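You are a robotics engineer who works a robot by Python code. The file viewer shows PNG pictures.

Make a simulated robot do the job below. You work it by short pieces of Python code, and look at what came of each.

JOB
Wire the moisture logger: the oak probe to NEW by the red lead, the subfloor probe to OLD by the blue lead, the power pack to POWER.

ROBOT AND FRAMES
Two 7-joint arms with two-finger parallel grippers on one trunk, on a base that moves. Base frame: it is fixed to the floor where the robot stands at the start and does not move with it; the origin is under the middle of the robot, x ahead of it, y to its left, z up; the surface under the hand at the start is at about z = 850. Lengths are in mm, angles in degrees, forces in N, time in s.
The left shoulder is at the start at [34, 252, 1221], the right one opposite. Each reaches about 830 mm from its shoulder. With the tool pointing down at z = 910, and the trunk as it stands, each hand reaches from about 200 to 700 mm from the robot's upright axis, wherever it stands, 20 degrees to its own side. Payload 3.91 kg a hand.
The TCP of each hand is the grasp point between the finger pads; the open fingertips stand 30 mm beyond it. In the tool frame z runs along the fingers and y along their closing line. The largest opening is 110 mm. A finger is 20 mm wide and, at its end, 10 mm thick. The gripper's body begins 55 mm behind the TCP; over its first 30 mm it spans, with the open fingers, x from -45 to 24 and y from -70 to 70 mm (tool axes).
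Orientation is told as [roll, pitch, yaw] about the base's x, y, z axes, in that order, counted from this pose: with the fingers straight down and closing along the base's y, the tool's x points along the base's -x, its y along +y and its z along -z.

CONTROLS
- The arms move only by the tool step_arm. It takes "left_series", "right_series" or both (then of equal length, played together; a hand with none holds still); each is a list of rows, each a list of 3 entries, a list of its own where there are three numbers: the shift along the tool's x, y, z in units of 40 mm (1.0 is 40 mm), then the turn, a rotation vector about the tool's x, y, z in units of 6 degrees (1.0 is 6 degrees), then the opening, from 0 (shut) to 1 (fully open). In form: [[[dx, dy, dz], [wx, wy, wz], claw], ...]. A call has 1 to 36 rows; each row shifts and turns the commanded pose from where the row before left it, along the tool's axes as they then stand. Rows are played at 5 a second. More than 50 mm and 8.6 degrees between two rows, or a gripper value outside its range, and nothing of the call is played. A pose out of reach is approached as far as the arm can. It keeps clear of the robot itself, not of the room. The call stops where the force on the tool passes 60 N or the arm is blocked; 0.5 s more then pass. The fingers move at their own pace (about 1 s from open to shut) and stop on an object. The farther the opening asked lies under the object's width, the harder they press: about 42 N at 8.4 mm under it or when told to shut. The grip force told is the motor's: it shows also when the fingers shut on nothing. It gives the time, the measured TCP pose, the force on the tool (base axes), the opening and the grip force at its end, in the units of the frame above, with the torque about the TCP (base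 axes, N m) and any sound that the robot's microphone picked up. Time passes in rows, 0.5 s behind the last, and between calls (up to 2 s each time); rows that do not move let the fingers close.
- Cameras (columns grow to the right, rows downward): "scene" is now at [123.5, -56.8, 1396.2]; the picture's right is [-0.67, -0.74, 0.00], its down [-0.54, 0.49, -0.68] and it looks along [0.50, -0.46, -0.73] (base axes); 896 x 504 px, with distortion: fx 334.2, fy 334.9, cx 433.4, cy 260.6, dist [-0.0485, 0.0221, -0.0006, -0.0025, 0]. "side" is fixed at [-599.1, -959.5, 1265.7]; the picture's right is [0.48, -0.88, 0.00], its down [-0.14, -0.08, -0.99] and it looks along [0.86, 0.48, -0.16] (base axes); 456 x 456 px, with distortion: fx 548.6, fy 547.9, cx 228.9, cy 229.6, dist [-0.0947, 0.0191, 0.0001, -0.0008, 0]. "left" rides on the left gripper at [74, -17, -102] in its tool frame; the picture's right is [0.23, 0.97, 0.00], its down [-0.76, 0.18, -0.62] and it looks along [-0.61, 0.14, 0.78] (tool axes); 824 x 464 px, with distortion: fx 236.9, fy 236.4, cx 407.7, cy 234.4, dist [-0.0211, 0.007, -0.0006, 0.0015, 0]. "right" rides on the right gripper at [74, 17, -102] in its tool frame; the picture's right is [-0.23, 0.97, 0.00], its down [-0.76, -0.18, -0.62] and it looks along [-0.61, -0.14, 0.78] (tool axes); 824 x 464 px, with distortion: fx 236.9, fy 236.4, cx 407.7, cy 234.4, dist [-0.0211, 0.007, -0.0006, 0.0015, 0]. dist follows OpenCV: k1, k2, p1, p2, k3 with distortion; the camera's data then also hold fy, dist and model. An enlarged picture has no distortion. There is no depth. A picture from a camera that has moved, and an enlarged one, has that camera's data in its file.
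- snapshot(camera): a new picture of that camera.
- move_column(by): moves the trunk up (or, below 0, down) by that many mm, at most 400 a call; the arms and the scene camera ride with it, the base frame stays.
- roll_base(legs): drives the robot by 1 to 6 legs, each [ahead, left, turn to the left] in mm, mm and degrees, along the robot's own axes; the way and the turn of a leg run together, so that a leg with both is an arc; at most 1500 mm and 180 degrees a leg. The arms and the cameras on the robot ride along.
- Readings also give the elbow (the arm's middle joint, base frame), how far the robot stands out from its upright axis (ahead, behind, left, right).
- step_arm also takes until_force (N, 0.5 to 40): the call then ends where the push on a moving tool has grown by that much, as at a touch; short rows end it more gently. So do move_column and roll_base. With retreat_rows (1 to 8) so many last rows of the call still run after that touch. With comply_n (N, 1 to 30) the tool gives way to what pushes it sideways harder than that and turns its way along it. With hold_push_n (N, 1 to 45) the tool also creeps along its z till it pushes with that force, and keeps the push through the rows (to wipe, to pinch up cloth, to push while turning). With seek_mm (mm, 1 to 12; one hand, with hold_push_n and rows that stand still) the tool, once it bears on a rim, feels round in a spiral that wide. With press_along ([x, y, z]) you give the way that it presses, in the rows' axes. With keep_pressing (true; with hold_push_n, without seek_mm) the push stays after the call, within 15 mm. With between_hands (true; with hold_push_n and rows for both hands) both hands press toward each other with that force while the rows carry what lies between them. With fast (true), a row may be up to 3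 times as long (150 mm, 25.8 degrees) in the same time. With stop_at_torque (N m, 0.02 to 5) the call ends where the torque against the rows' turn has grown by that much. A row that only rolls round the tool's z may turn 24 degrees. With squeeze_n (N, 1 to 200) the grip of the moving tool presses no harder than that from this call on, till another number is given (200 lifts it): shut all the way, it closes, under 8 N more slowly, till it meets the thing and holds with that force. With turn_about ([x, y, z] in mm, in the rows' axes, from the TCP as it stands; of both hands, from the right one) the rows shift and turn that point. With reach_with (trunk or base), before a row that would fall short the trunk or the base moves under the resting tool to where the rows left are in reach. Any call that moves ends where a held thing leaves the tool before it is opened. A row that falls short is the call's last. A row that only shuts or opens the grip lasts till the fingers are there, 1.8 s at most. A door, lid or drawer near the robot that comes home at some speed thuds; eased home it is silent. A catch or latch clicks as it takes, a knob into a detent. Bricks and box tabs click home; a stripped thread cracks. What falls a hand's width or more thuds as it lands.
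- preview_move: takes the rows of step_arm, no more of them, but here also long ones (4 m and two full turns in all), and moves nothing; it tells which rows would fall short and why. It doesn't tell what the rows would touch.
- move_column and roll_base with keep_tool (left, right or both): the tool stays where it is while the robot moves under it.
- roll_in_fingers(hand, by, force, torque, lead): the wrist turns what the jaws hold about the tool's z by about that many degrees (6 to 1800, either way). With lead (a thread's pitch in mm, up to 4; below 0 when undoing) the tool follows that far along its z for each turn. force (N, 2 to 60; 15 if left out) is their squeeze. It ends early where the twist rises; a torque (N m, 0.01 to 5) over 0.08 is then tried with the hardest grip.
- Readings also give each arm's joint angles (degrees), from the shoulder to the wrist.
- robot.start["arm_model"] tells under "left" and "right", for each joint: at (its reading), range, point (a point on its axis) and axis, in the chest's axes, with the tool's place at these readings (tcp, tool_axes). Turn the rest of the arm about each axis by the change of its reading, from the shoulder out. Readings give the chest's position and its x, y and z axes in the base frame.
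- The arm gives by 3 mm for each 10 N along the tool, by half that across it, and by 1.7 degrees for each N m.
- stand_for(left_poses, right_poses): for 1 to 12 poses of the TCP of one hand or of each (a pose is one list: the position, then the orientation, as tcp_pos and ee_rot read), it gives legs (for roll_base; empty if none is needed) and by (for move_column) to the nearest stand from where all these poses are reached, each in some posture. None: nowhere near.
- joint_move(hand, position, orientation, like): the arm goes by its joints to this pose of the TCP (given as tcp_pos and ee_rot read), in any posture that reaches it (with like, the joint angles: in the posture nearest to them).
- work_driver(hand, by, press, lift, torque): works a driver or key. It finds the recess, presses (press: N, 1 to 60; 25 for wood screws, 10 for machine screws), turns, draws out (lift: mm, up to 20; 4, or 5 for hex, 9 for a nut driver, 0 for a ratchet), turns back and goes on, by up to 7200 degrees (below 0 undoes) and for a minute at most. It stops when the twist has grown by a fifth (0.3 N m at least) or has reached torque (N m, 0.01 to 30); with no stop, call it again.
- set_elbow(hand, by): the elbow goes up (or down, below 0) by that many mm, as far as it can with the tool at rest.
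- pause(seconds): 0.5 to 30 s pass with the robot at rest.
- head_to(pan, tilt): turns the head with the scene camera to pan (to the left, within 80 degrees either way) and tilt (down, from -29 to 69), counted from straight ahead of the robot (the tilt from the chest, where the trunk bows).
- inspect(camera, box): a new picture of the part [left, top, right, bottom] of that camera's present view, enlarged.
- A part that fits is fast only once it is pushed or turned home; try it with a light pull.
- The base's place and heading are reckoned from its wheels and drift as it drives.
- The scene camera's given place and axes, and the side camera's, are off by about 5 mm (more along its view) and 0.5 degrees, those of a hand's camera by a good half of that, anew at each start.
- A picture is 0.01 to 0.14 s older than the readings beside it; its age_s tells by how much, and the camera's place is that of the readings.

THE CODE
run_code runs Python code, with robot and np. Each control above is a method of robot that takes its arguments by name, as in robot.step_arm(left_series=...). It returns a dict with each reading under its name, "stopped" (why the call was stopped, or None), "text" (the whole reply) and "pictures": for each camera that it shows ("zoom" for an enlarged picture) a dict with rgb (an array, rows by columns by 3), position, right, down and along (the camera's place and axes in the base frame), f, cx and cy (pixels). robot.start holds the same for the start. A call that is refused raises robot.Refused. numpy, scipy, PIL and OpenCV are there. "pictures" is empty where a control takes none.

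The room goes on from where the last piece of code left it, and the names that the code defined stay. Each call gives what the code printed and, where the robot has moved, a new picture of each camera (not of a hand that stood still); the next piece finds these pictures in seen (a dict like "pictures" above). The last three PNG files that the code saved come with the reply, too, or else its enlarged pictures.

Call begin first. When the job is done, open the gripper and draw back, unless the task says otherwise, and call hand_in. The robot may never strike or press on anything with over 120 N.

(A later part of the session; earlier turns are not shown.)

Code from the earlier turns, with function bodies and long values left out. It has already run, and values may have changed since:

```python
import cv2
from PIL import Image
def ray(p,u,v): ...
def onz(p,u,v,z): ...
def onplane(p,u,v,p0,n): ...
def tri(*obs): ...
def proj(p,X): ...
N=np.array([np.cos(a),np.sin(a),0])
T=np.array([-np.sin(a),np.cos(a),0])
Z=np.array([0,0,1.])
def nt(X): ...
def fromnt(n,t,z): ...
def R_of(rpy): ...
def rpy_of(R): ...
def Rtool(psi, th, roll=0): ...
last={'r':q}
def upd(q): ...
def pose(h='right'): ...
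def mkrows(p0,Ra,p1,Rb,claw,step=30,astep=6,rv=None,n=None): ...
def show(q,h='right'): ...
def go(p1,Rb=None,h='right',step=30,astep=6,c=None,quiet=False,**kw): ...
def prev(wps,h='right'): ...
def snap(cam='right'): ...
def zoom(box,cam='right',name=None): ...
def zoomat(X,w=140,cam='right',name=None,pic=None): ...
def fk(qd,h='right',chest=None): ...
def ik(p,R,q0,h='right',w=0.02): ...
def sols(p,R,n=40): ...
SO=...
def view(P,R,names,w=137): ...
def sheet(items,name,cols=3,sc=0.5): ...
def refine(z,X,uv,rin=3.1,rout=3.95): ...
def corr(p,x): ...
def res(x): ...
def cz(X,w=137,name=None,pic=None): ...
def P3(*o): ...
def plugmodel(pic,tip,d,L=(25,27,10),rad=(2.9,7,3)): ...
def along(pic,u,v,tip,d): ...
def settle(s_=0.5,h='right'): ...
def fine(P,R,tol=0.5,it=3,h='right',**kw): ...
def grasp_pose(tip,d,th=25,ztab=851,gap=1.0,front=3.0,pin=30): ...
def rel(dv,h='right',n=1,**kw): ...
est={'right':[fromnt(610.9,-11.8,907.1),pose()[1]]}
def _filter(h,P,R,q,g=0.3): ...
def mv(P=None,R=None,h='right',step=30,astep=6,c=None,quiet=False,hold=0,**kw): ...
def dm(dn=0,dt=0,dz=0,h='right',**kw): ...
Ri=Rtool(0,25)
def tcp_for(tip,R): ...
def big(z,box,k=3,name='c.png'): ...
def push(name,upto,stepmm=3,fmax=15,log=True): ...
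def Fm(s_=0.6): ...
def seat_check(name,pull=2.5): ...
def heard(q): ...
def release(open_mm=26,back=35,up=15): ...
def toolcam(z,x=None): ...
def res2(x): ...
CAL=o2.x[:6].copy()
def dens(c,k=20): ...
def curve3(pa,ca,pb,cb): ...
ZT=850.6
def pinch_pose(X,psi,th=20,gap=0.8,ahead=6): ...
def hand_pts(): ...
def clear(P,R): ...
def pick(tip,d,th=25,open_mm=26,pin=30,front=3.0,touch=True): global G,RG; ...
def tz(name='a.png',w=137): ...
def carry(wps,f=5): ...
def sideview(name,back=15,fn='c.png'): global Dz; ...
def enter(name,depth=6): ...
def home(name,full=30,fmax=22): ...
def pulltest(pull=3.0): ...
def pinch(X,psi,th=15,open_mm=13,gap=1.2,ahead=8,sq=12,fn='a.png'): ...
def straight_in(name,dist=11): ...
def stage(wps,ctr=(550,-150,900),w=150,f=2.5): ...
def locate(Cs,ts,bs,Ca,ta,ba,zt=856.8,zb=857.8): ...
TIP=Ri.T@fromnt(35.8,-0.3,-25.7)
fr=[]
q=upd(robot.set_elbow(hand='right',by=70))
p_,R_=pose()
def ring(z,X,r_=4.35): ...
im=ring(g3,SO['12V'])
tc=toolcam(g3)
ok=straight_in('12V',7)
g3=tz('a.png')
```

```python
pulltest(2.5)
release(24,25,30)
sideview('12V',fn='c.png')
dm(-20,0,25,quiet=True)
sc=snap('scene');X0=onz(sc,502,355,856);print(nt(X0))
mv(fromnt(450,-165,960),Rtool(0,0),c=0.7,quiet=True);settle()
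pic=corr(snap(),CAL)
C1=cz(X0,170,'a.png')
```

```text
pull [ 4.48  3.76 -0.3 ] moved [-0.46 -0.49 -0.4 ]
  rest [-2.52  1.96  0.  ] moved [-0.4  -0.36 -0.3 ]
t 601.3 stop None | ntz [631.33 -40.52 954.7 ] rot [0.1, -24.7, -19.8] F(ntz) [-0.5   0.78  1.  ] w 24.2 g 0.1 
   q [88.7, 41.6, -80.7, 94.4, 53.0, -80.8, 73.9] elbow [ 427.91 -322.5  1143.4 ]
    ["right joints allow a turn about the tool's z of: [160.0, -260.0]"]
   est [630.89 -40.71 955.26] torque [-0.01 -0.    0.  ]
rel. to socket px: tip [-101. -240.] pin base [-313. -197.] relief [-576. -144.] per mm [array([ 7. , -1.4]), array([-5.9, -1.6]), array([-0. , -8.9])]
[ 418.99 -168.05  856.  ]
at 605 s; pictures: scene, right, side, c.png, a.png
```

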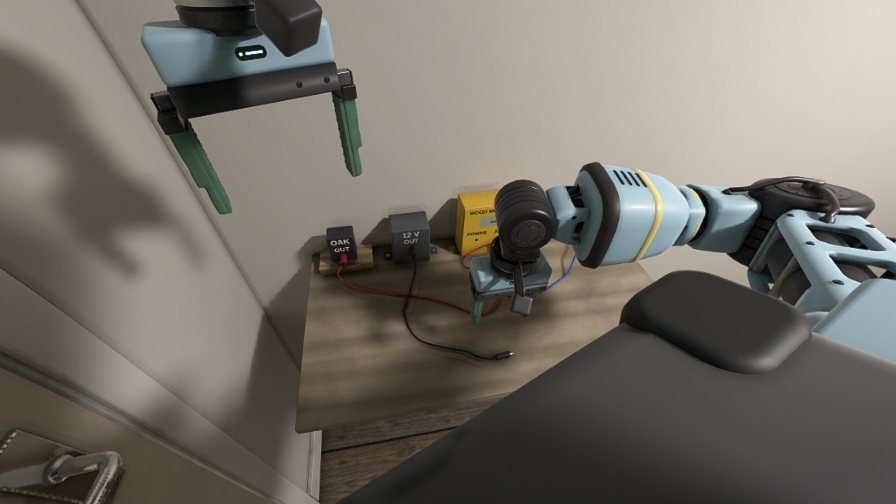

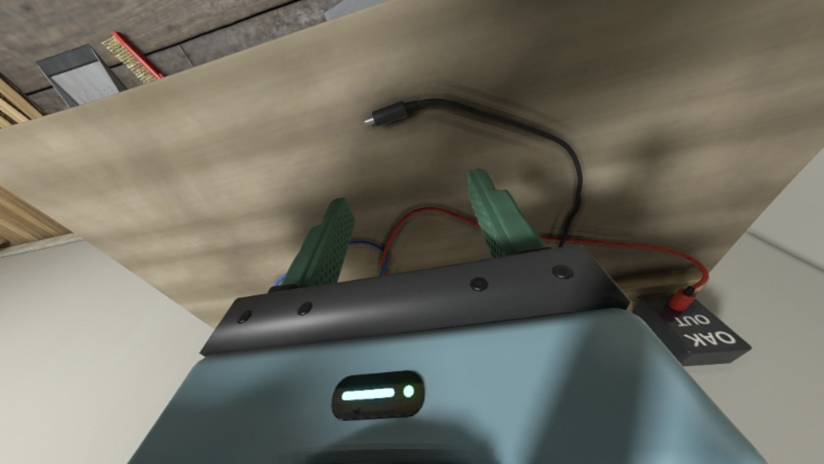

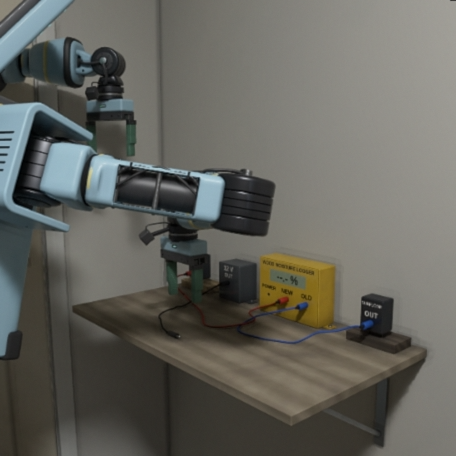

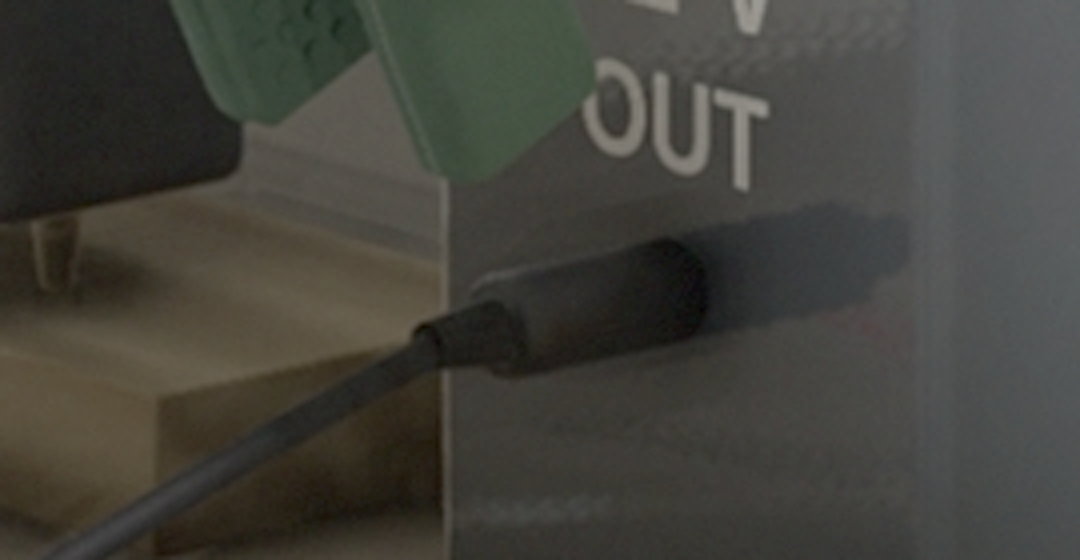

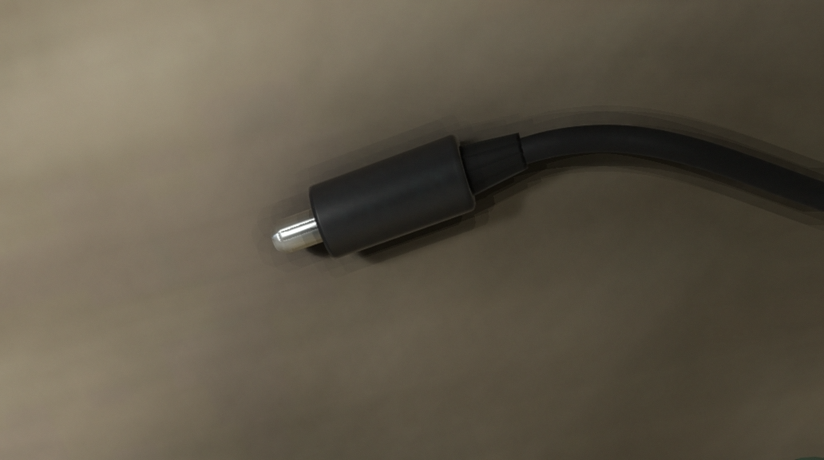

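```python
tS=onz(C1,273,240,856.1);bS=onz(C1,523,150,856.1);print(nt(tS),nt(bS),np.linalg.norm(tS-bS))
G,RG,psi=grasp_pose(tS,tS-bS,25,ZT,0.7,3.8,9.5);print(psi)
pv=prev([(G+Z*50,Rtool(psi,20)),(G,RG),(G+Z*45,RG),(fromnt(520,-185,935),Rtool(-30,25)),(fromnt(655,-189,925),Ri)])
if 'every row' in pv['text']:
    mv(G+Z*50+T*10,Rtool(psi,20),c=0.3);settle()
    C2=cz((tS+bS)/2,150,'b.png')
```

```text
[ 413.56 -191.67  856.1 ] [ 409.82 -146.79  856.1 ] 45.03502560799957
-85.24464775598427
11 right hand would fall short: row 6 (row 6: joint 6, 7 at its end (1 is at the shoulder); short by 47.0 mm and 0.0 degrees; another posture of the arm reaches the last pose; with reach_with the robot looks for a place from which the rows are in reach)
at 605 s; pictures: scene, side
```

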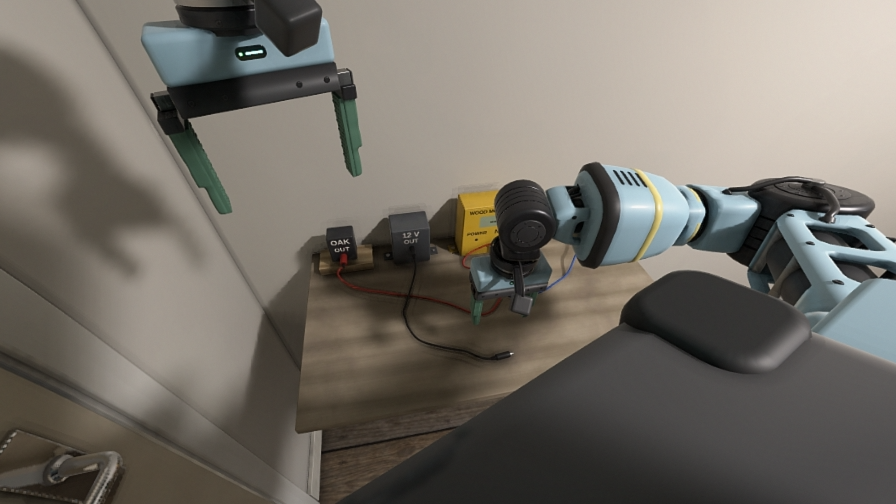

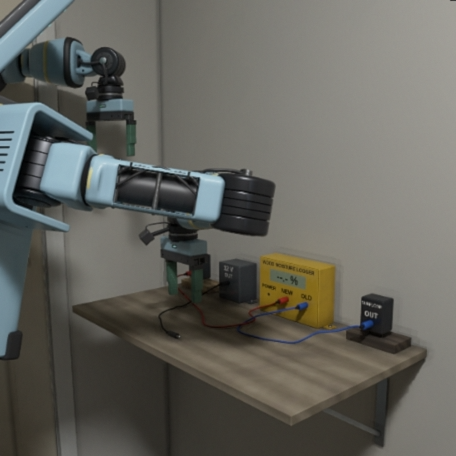

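```python
print(last['r']['right_joint angles'])
for th in (25,20,10):
    G,RG,psi=grasp_pose(tS,tS-bS,th,ZT,0.7,3.8,9.5)
    for q0 in ([90,55,-95,115,55,-100,150],[110,50,-120,115,70,-95,160],[75,50,-70,115,45,-110,150]):
        x,e=ik(G,RG,np.array(q0,float),w=0.03);print(th,x.round(),round(e,1),nt(fk(x)[2][3]).round())
```

```text
[83.2, 67.9, -77.5, 126.4, 77.6, -88.1, 77.8]
25 [  64.   51.  -72.  122.   57. -112.  169.] 12.7 [ 368. -393. 1072.]
25 [  64.   51.  -72.  122.   57. -112.  169.] 12.7 [ 368. -393. 1072.]
25 [  64.   51.  -72.  122.   57. -112.  169.] 12.7 [ 368. -393. 1072.]
20 [  59.   52.  -65.  124.   56. -112.  169.] 3.1 [ 355. -401. 1061.]
20 [  59.   52.  -65.  124.   56. -112.  169.] 3.1 [ 355. -401. 1061.]
20 [  59.   52.  -65.  124.   56. -112.  169.] 3.1 [ 355. -401. 1061.]
10 [ 62.  60. -69. 127.  60. -98. 169.] 0.1 [ 350. -432. 1094.]
10 [ 63.  60. -70. 127.  60. -98. 169.] 0.1 [ 350. -433. 1094.]
10 [ 61.  59. -67. 127.  60. -99. 168.] 0.0 [ 347. -432. 1089.]
at 605 s; pictures: none, as the robot has not moved
```

```python
dk=(tS-bS);dk/=np.linalg.norm(dk)
ctr=tS-dk*27
d2=np.cos(np.radians(-67))*N+np.sin(np.radians(-67))*T
G,RG,psi=grasp_pose(ctr+d2*27,d2,25,ZT,0.7,3.8,9.5)
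print(ik(G,RG,np.array([80,55,-85,120,55,-100,150.])))
pv=prev([(G+Z*50,Rtool(psi,20)),(G,RG),(G+Z*45,RG),(fromnt(520,-185,935),Rtool(-30,25)),(fromnt(655,-189,925),Ri)])
if 'every row' in pv['text']:
    mv(G+Z*50-d2*10,Rtool(psi,20),c=0.3);settle()
    C2=cz((tS+bS)/2,150,'b.png')
```

```text
(array([  75.37,   52.02,  -88.39,  127.45,   53.86, -107.68,  163.07]), np.float64(0.003225329959154887))
9 every row is in reach
t 607.4 stop None | ntz [ 405.07 -147.77  932.3 ] rot [0.1, -19.9, -87.4] F(ntz) [ 0.2  -0.25  0.4 ] w 32.7 g 0.1 
   q [77.3, 54.1, -80.2, 132.5, 62.3, -110.1, 163.0] elbow [ 388.47 -394.85 1118.  ]
    ["right joints allow a turn about the tool's z of: [10.0, -340.0]"]
   est [ 404.51 -148.04  932.59] torque [-0.01 -0.03 -0.03]
at 608 s; pictures: scene, right, side, b.png
```

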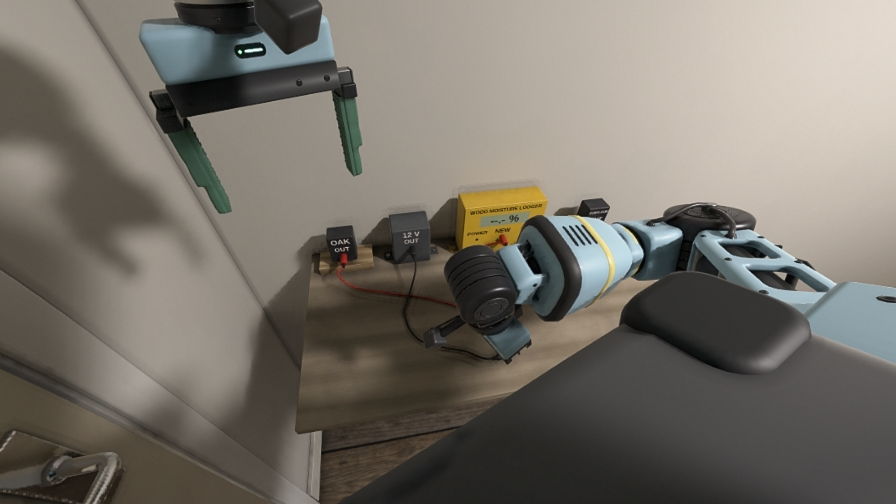

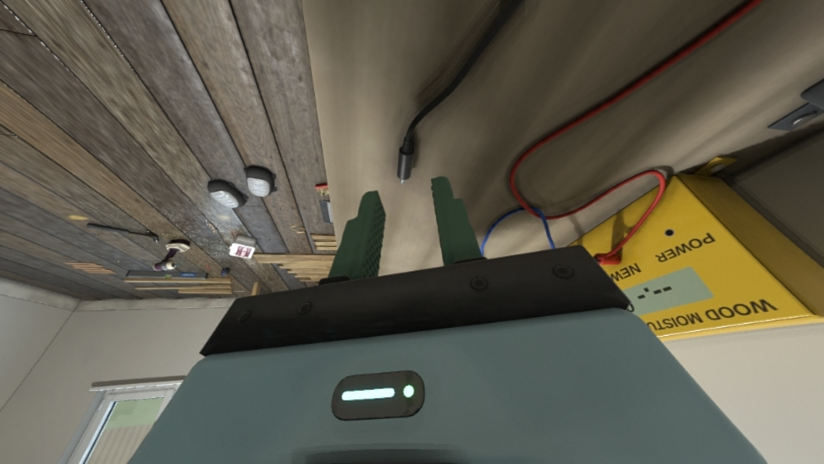

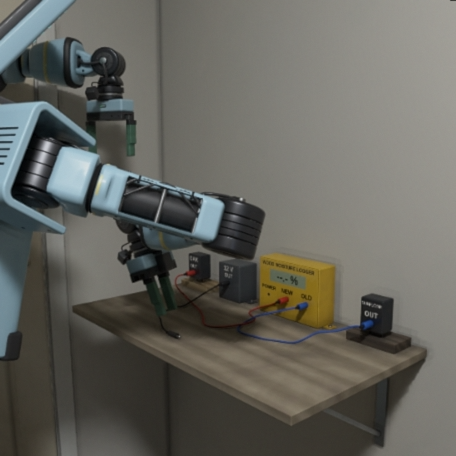

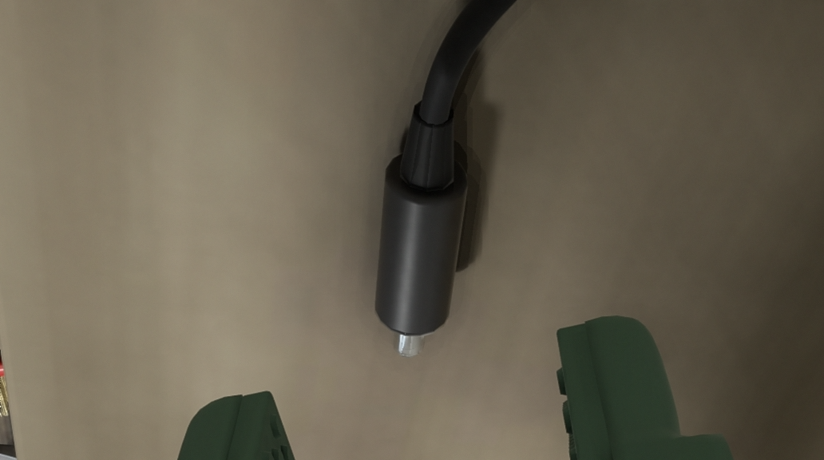

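```python
kt,dk=locate(C1,(273,240),(523,150),C2,(410,346),(433,113),856.1,856.1)
ctr=kt-dk*27
ok=pick(ctr+d2*27,d2,open_mm=27,pin=9.5,front=3.8);print(ok)
g1=tz('a.png')
if ok:
    mv(c=0.0,hold=7,squeeze_n=8)
    g2=tz('b.png')
```

```text
[ 414.6  -191.78  855.6 ] [0.92 0.92]
[ 410.34 -146.76  857.14] [0.7 0.7]
len 45.25424122739577
along view [ 415.42 -191.41  856.1 ] [ 411.27 -147.56  856.1 ] side view [ 413.56 -191.67  856.1 ] [ 409.82 -146.79  856.1 ] -> [ 415.43 -191.47  856.1 ]
G [ 409.74 -157.19  882.72] -67.0 {'pack': 217.9, 'logger': 213.7, 'oak': 282.6, 'sub': 385.8, 'wall': 278.1, 'shelf': 69.4}
t 612.9 stop stopped in row 8 (right hand): the force on the tool changed by as much as was asked; the commanded pose now lies on the row's line, as far along as the tool got | ntz [ 409.21 -156.8   881.9 ] rot [0.0, -25.0, -86.8] F(ntz) [0.43 0.58 0.2 ] w 26.5 g 0.1 
   q [74.1, 52.0, -86.8, 127.3, 53.1, -108.4, 162.2] elbow [ 382.08 -388.98 1100.2 ]
    ["right joints allow a turn about the tool's z of: [10.0, -350.0]", "stopped in row 8 (right hand): the force on the tool changed by as much as was asked; the commanded pose now lies on the row's line, as far along as the tool got"]
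   est [ 409.21 -156.8   881.9 ] torque [0. 0. 0.]
touch z 881.9
True
t 616.3 stop None | ntz [ 408.63 -156.69  882.2 ] rot [0.0, -25.0, -86.8] F(ntz) [-0.23 -0.83 -0.3 ] w 10.9 g 15.8 
   q [74.1, 52.0, -86.6, 127.4, 53.3, -108.5, 162.2] elbow [ 382.01 -387.62 1098.2 ]
    ["right joints allow a turn about the tool's z of: [10.0, -350.0]"]
   est [ 409.07 -156.86  882.3 ] torque [-0.02  0.   -0.02]
at 616 s; pictures: scene, right, side, a.png, b.png
```

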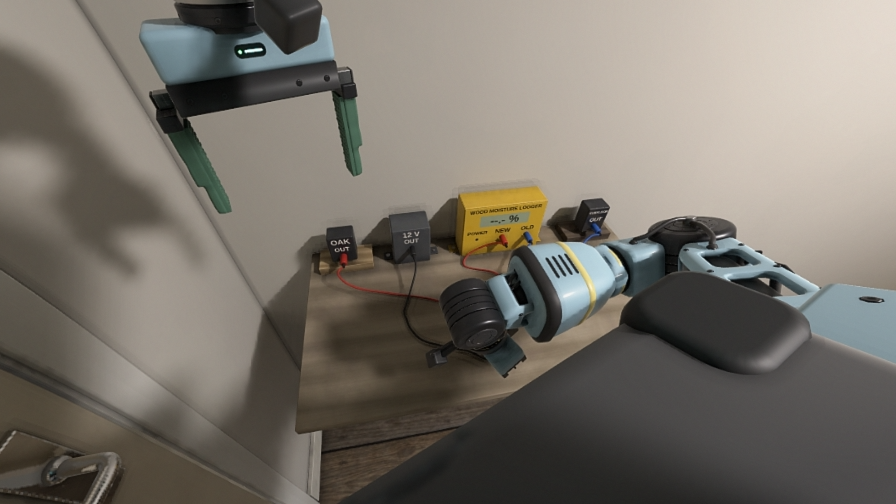

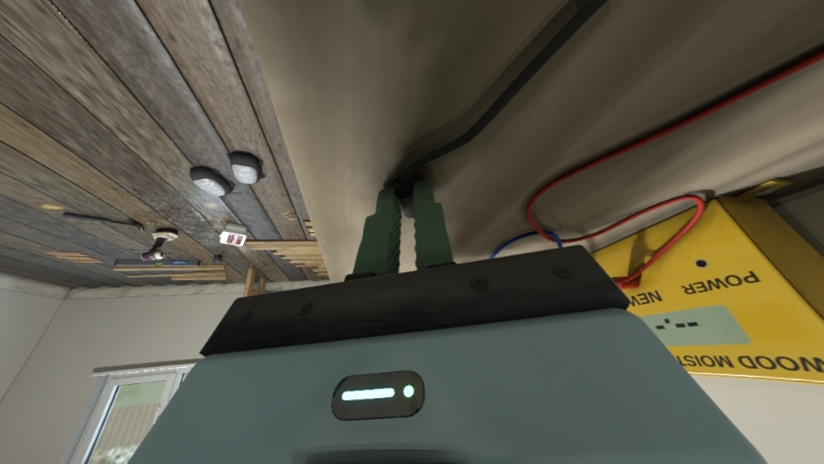

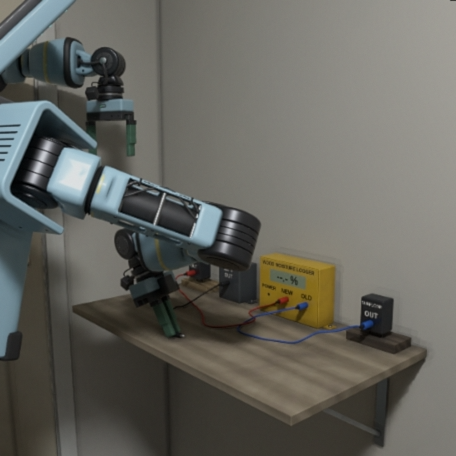

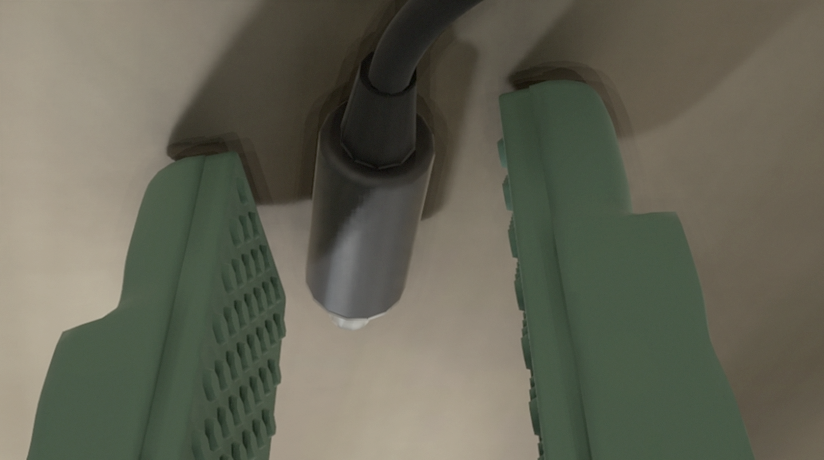

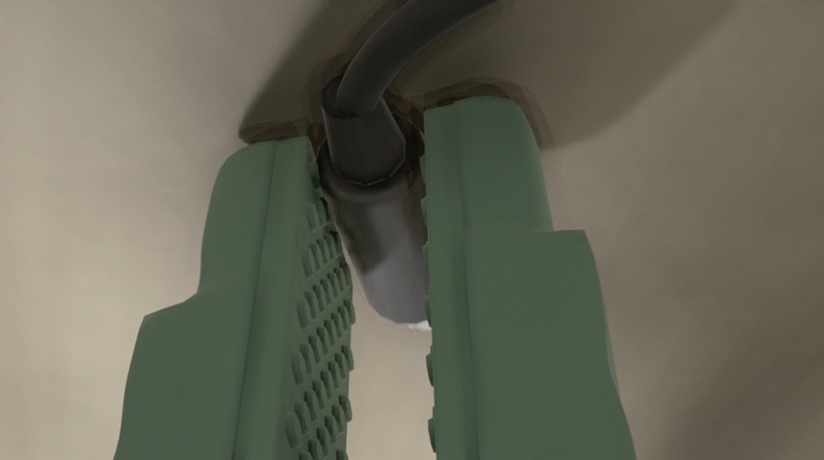

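```python
mv(c=0.0,hold=4,squeeze_n=200,quiet=True);print(last['r']['right_width'],last['r']['right_finger_force'])
TIP=Ri.T@fromnt(35.8,-0.6,-25.7)
carry([(est['right'][0]+fromnt(12,-5,45),RG),(fromnt(510,-185,940),Rtool(-25,25)),(fromnt(590,-189,935),Ri),(tcp_for(SO['POWER']-N*10,Ri),Ri)],3)
settle();sideview('POWER');g3=tz('b.png')
im=ring(g3,SO['POWER']);Image.fromarray(cv2.resize(im[250:430,330:530],None,fx=4,fy=4,interpolation=cv2.INTER_CUBIC)).save('a.png')
tc=toolcam(g3);print('pin axis on face (tool model)',proj(tc,TIP+Ri.T@N*8.5),'socket',proj(g3,SO['POWER']))
```

```text
10.6 36.5
[ 420.7  -161.68  927.25] F [ 0.53 -0.87 -0.7 ] 10.6 []
[ 510.34 -184.95  939.82] F [-0.49 -0.71  0.6 ] 10.6 []
[ 589.91 -188.46  935.09] F [-0.45  0.37 -0.1 ] 10.6 []
[ 637.18 -188.95  925.39] F [-0.12 -0.26  0.1 ] 10.6 []
rel. to socket px: tip [-66.  17.] pin base [-280.   71.] relief [-545.  138.] per mm [array([ 7. , -1.8]), array([-6.9, -2. ]), array([ 0.1, -9.5])]
pin axis on face (tool model) [434.97 349.53] socket [446.69 348.67]
at 630 s; pictures: scene, right, side, c.png, b.png, a.png
```

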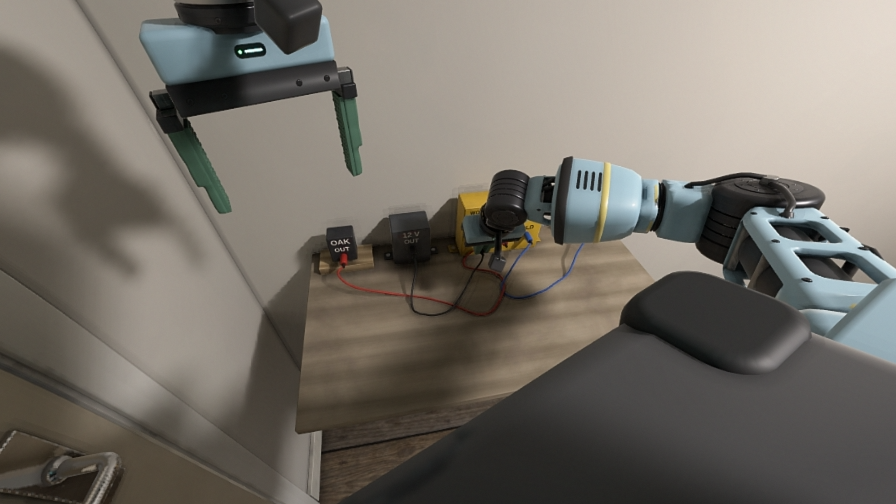

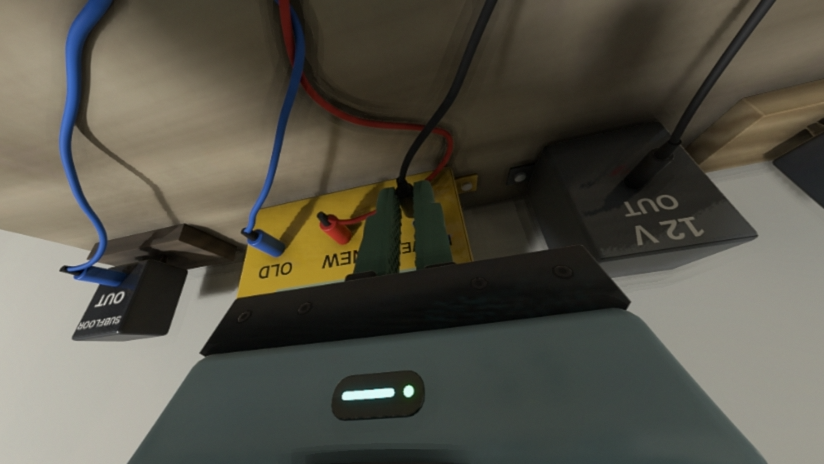

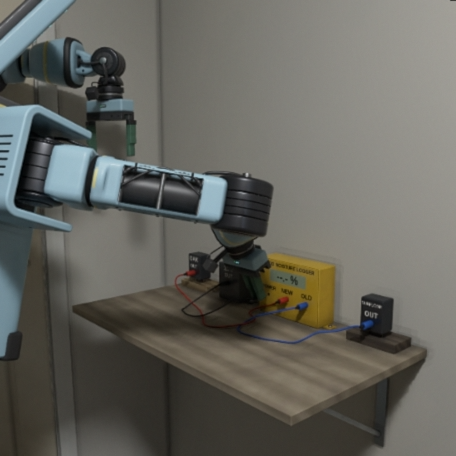

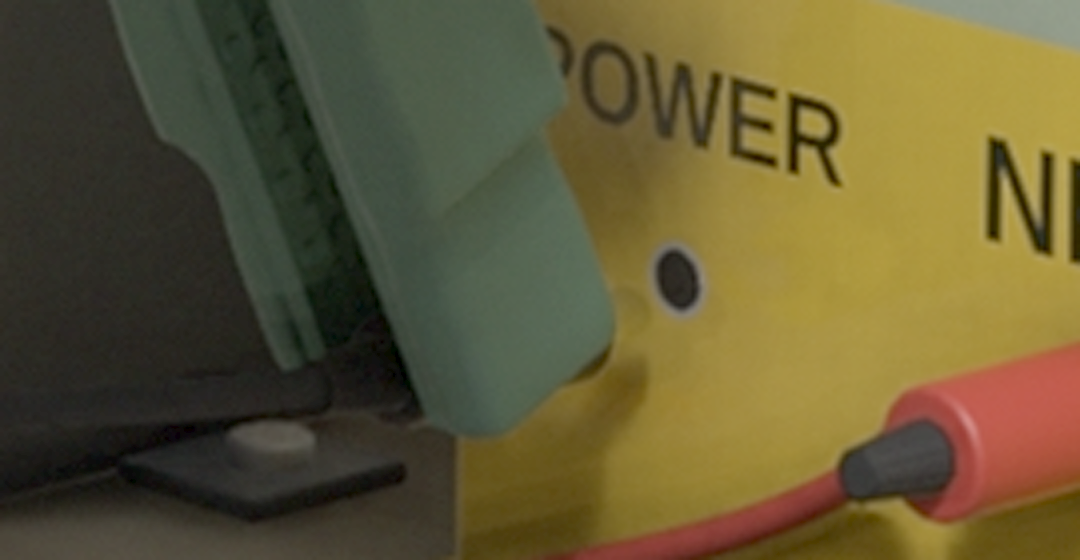

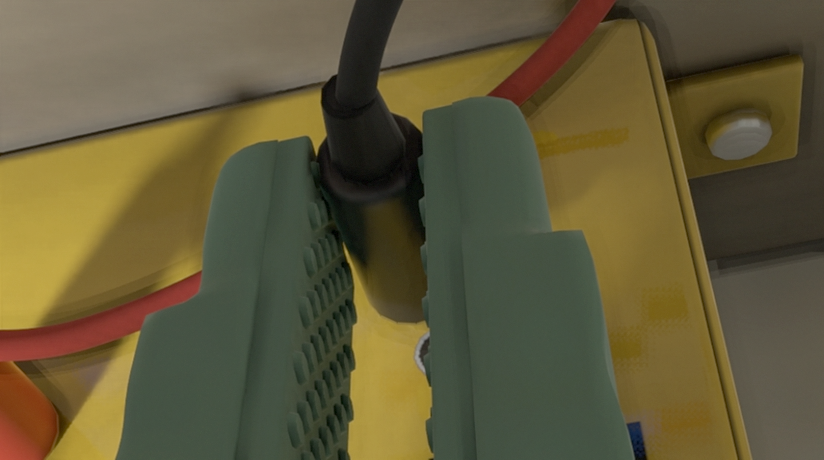

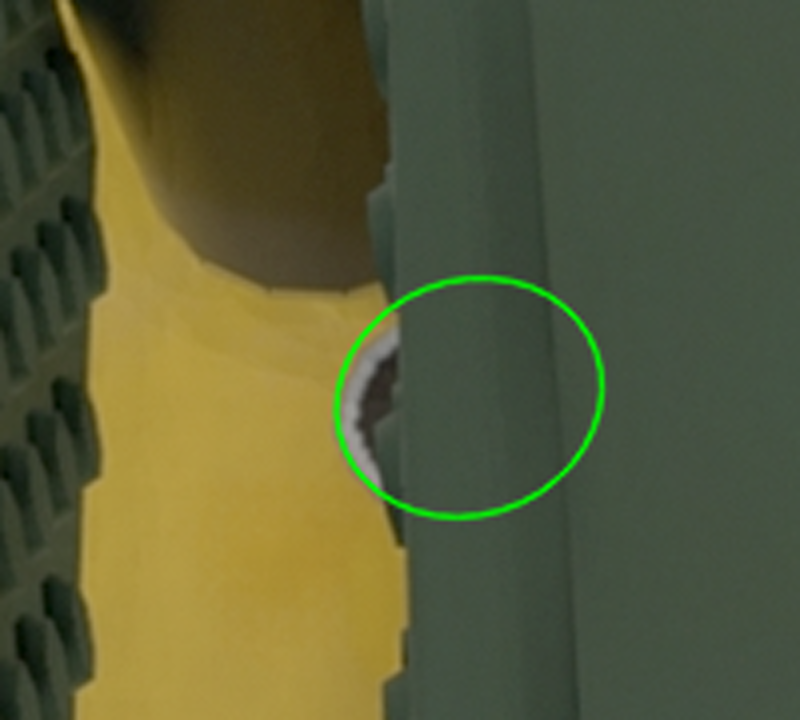

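```python
dm(3.5,1.1,1.2,step=2,until_force=3,quiet=True);settle()
sideview('POWER');g3=tz('b.png')
```

```text
rel. to socket px: tip [-43.  -3.] pin base [-256.   50.] relief [-520.  117.] per mm [array([ 7. , -1.8]), array([-6.9, -2. ]), array([ 0.1, -9.5])]
at 632 s; pictures: scene, right, side, c.png, b.png
```

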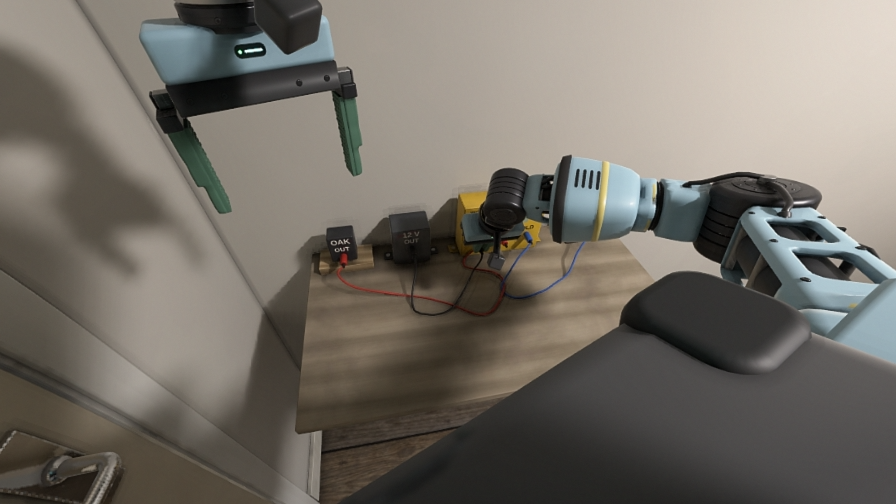

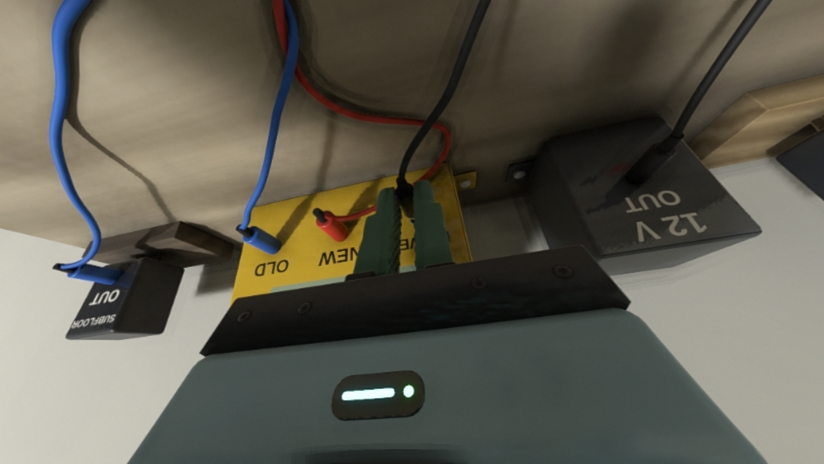

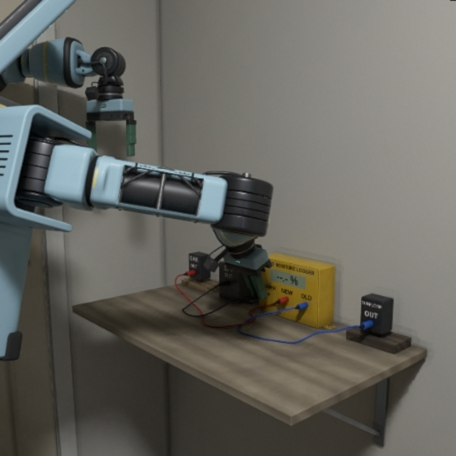

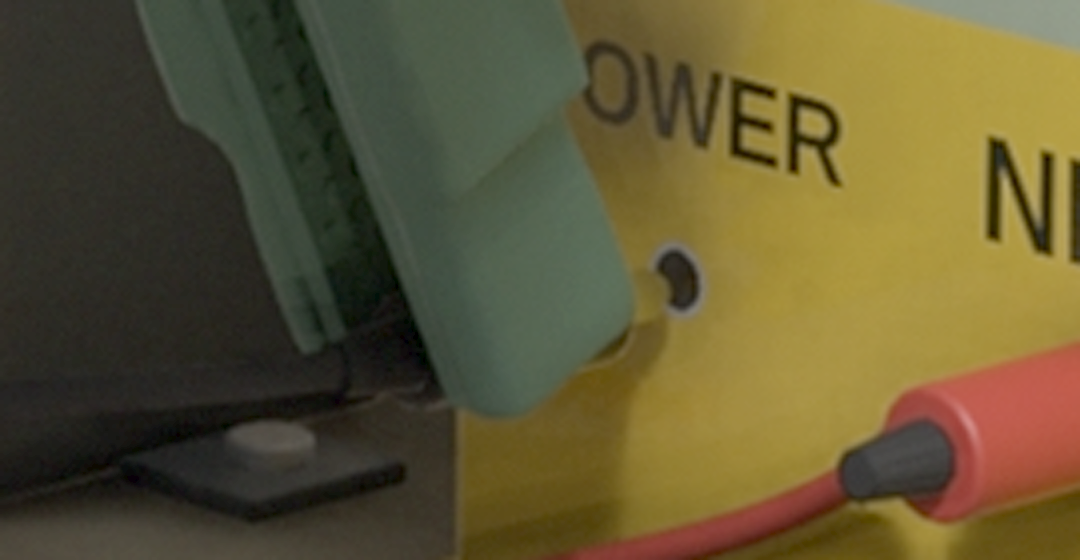

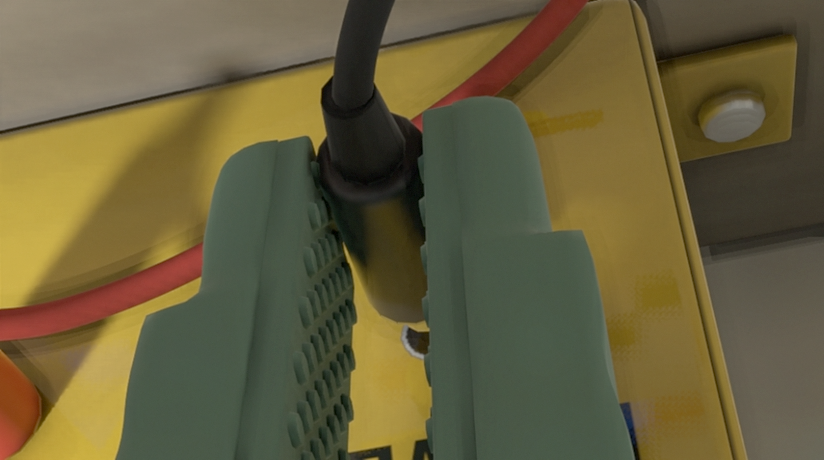

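```python
dm(0,0.1,0.7,quiet=True)
ok=straight_in('POWER',5)
if ok: sn=home('POWER',full=9.5)
sideview('POWER');g3=tz('a.png')
```

```text
tip [-2.2  -0.34  2.46] F [-1.13 -1.58  0.2 ]
tip [-0.09  0.74  2.37] F [-4.89 -2.95  0.5 ] 10.6 []
tip [ 1.44 -0.29  2.94] F [-6.85  0.7   0.7 ] 10.6 []
tip [1.86 0.57 2.72] F [-10.77  -1.69   1.4 ] 10.6 []
tip [ 5.66 -0.02  2.08] F [-9.82 -0.81  1.1 ] 10.6 ['heard: snap']
tip [ 5.7  -0.02  2.06] F [-13.81  -1.52   1.7 ] 10.6 []
tip [ 5.92 -0.24  1.31] F [-17.33  -2.69   0.2 ] 10.6 []
rel. to socket px: tip [ 54. -32.] pin base [-156.   21.] relief [-417.   86.] per mm [array([ 6.9, -1.7]), array([-6.9, -2. ]), array([ 0.1, -9.4])]
at 643 s; pictures: scene, right, side, c.png, a.png
```

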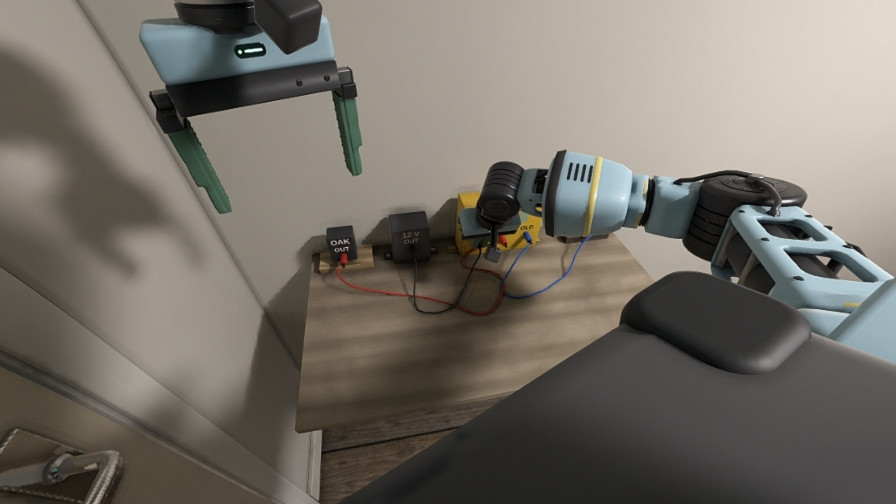

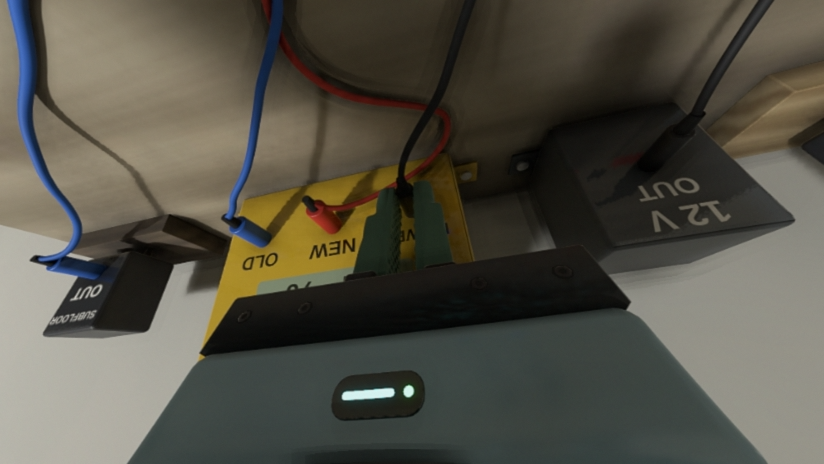

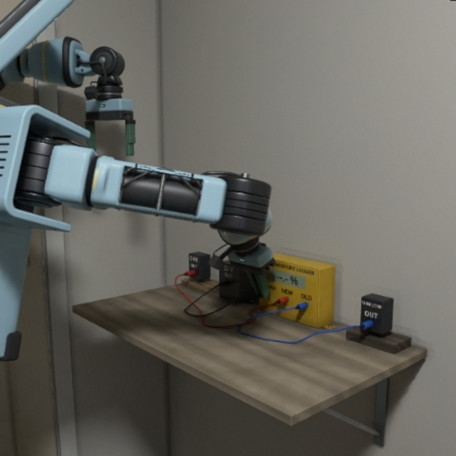

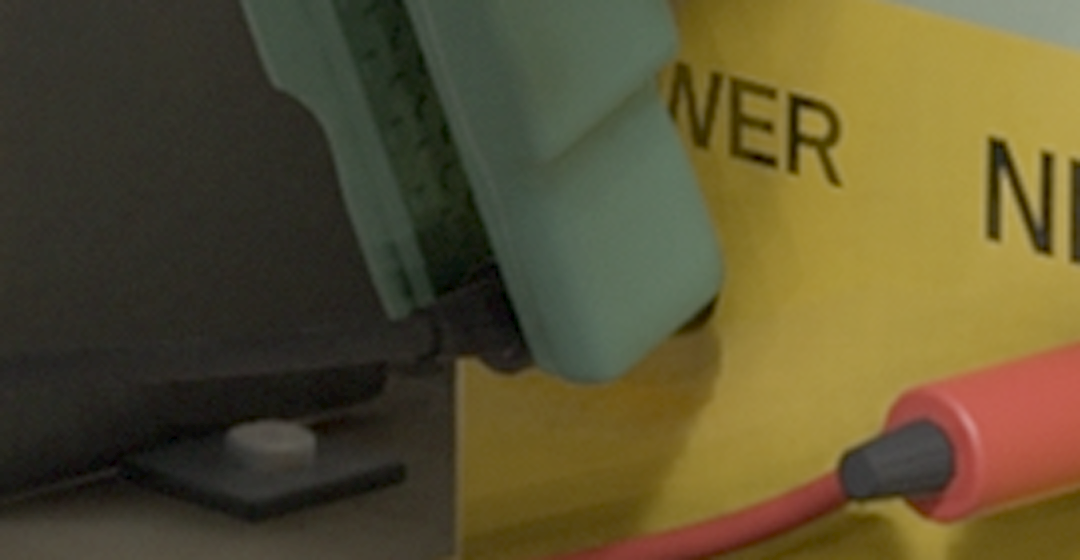

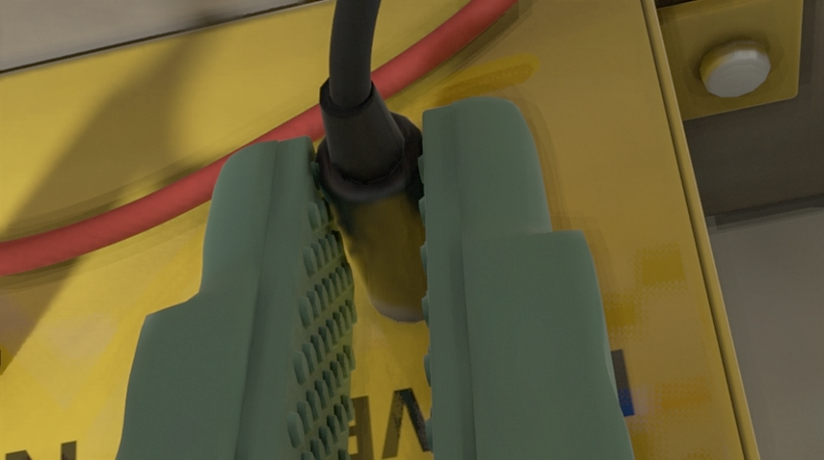

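```python
pulltest(2.5)
release(22,22,32)
dm(-30,0,40,quiet=True)
mv(fromnt(520,-200,1040),Rtool(0,10),c=1.0,quiet=True)
q=settle(2);print(heard(q))
ims=[]
for nm in ['OAK','NEW','SUB','OLD','12V','POWER']:
    z=zoomat(SO[nm]-N*15,76,'side');ims.append((255*(z['rgb'][130:350,110:400]/255.)**0.6).astype(np.uint8))
sheet(ims,'a.png',3,1.5)
z=zoom([250,90,640,290],name='b.png')
```

```text
pull [ 5.02 -0.94 -3.6 ] moved [ 0.17  0.7  -1.3 ]
  rest [-2.7  0.4 -2.9] moved [ 0.39  0.68 -1.1 ]
t 654.8 stop None | ntz [ 631.82 -189.22  961.  ] rot [0.0, -25.4, -20.1] F(ntz) [-0.06 -0.13  0.2 ] w 21.6 g 0.1 
   q [90.4, 64.3, -84.4, 104.2, 57.9, -71.4, 65.5] elbow [ 371.3  -440.05 1173.7 ]
    ["right joints allow a turn about the tool's z of: [110.0, -240.0]"]
   est [ 631.51 -189.76  960.51] torque [ 0.01  0.03 -0.03]
[]
at 659 s; pictures: scene, right, side, a.png, b.png
```

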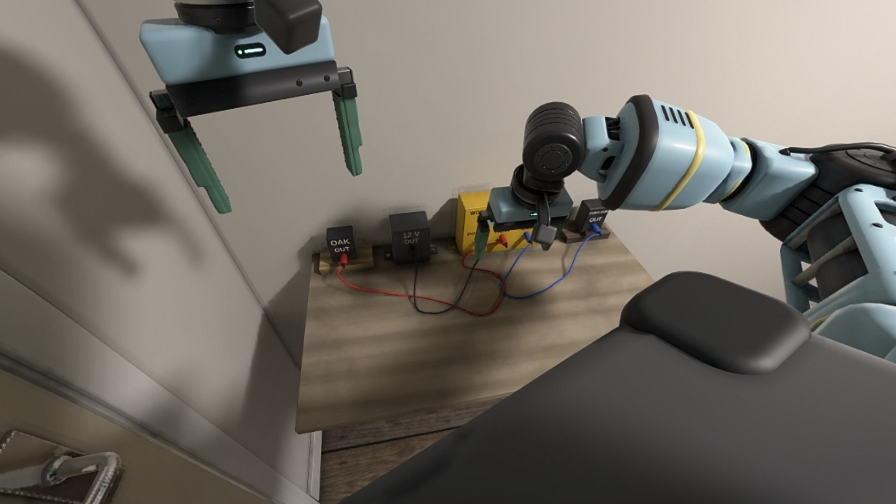

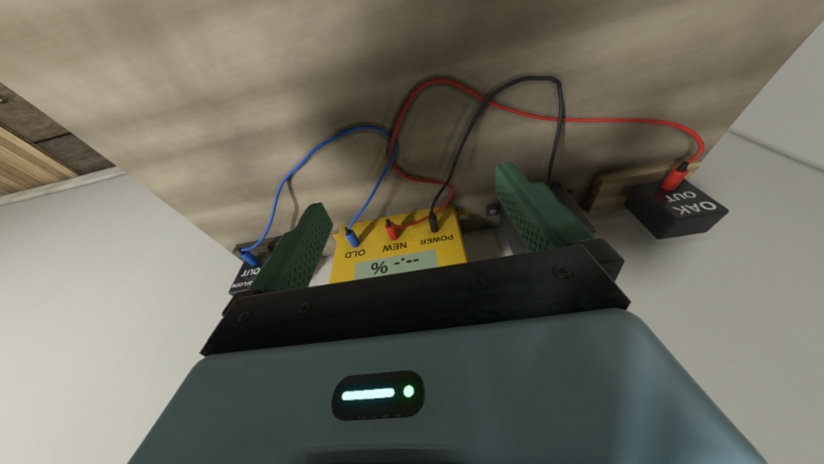

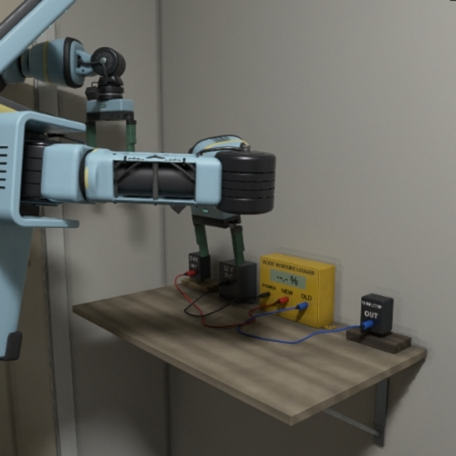

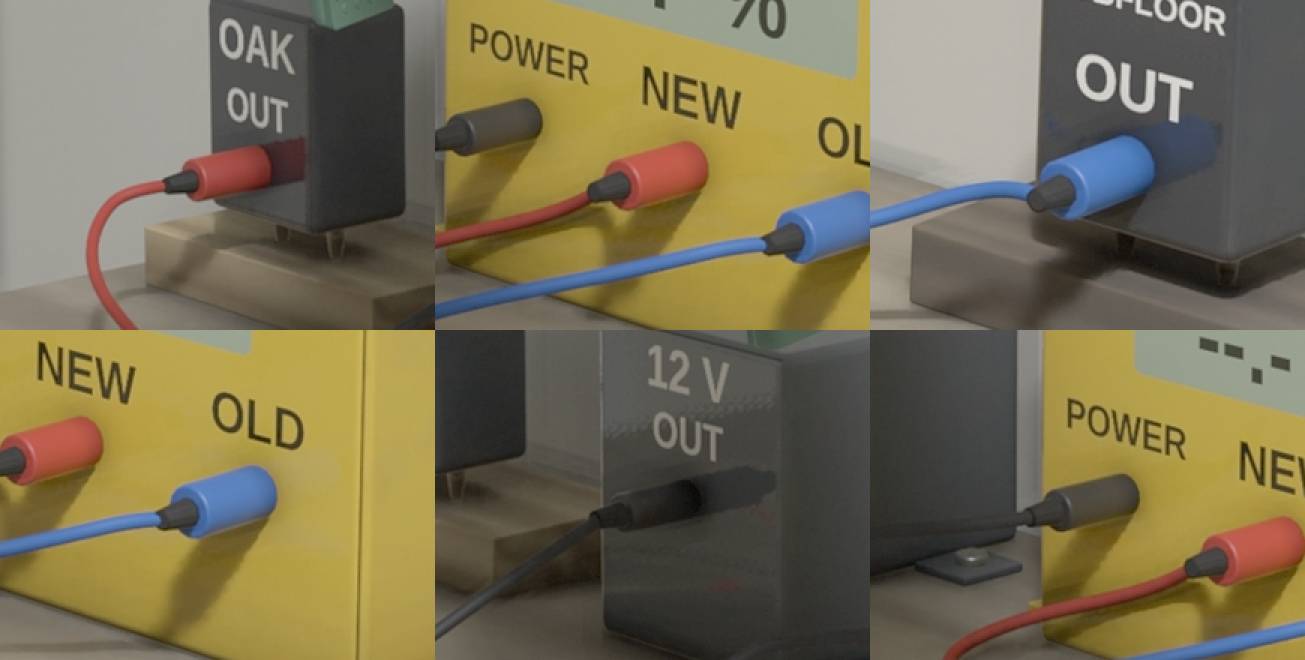

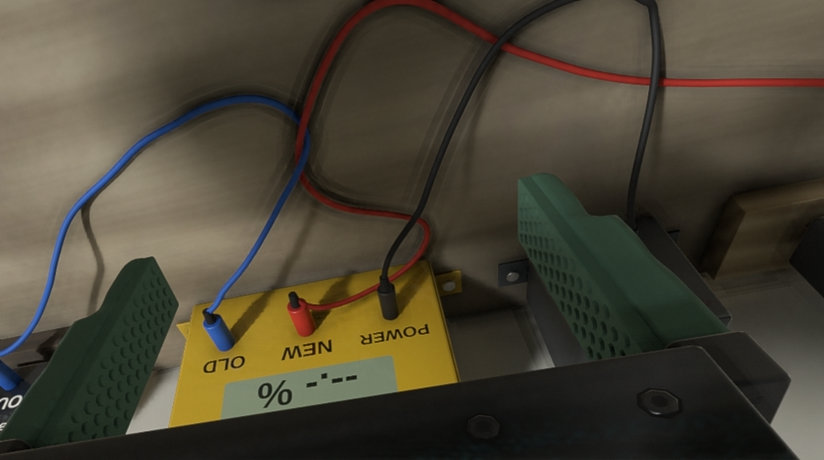

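```python
P=fromnt(620,-200,1060);R=Rtool(-75,-5);print(clear(P,R))
pv=prev([(P,R),(fromnt(450,-380,1130),Rtool(0,5))])
if 'every row' in pv['text']:
    mv(P,R,c=1.0,quiet=True,until_force=5);settle()
    z=cz(SO['NEW']-N*15+T*20,170,'a.png')
mv(fromnt(450,-380,1130),Rtool(0,5),c=1.0)
q=settle(5);print(heard(q))
e_=zoom([310,170,640,355],'scene','b.png')
```

```text
{'pack': 186.2, 'logger': 122.7, 'oak': 283.3, 'sub': 276.0, 'wall': 55.5, 'shelf': 262.1}
8 every row is in reach
t 666.9 stop None | ntz [ 449.61 -378.02 1129.4 ] rot [0.0, -5.0, -19.7] F(ntz) [-0.47  1.    0.1 ] w 110.1 g 0.0 
   q [103.8, 102.5, -68.4, 122.0, 97.3, -101.7, 40.1] elbow [ 189.86 -549.4  1231.8 ]
    ["right joints allow a turn about the tool's z of: [130.0, -210.0]"]
   est [ 449.88 -379.41 1129.82] torque [-0.01 -0.04  0.  ]
[]
at 672 s; pictures: scene, right, side, a.png, b.png
```

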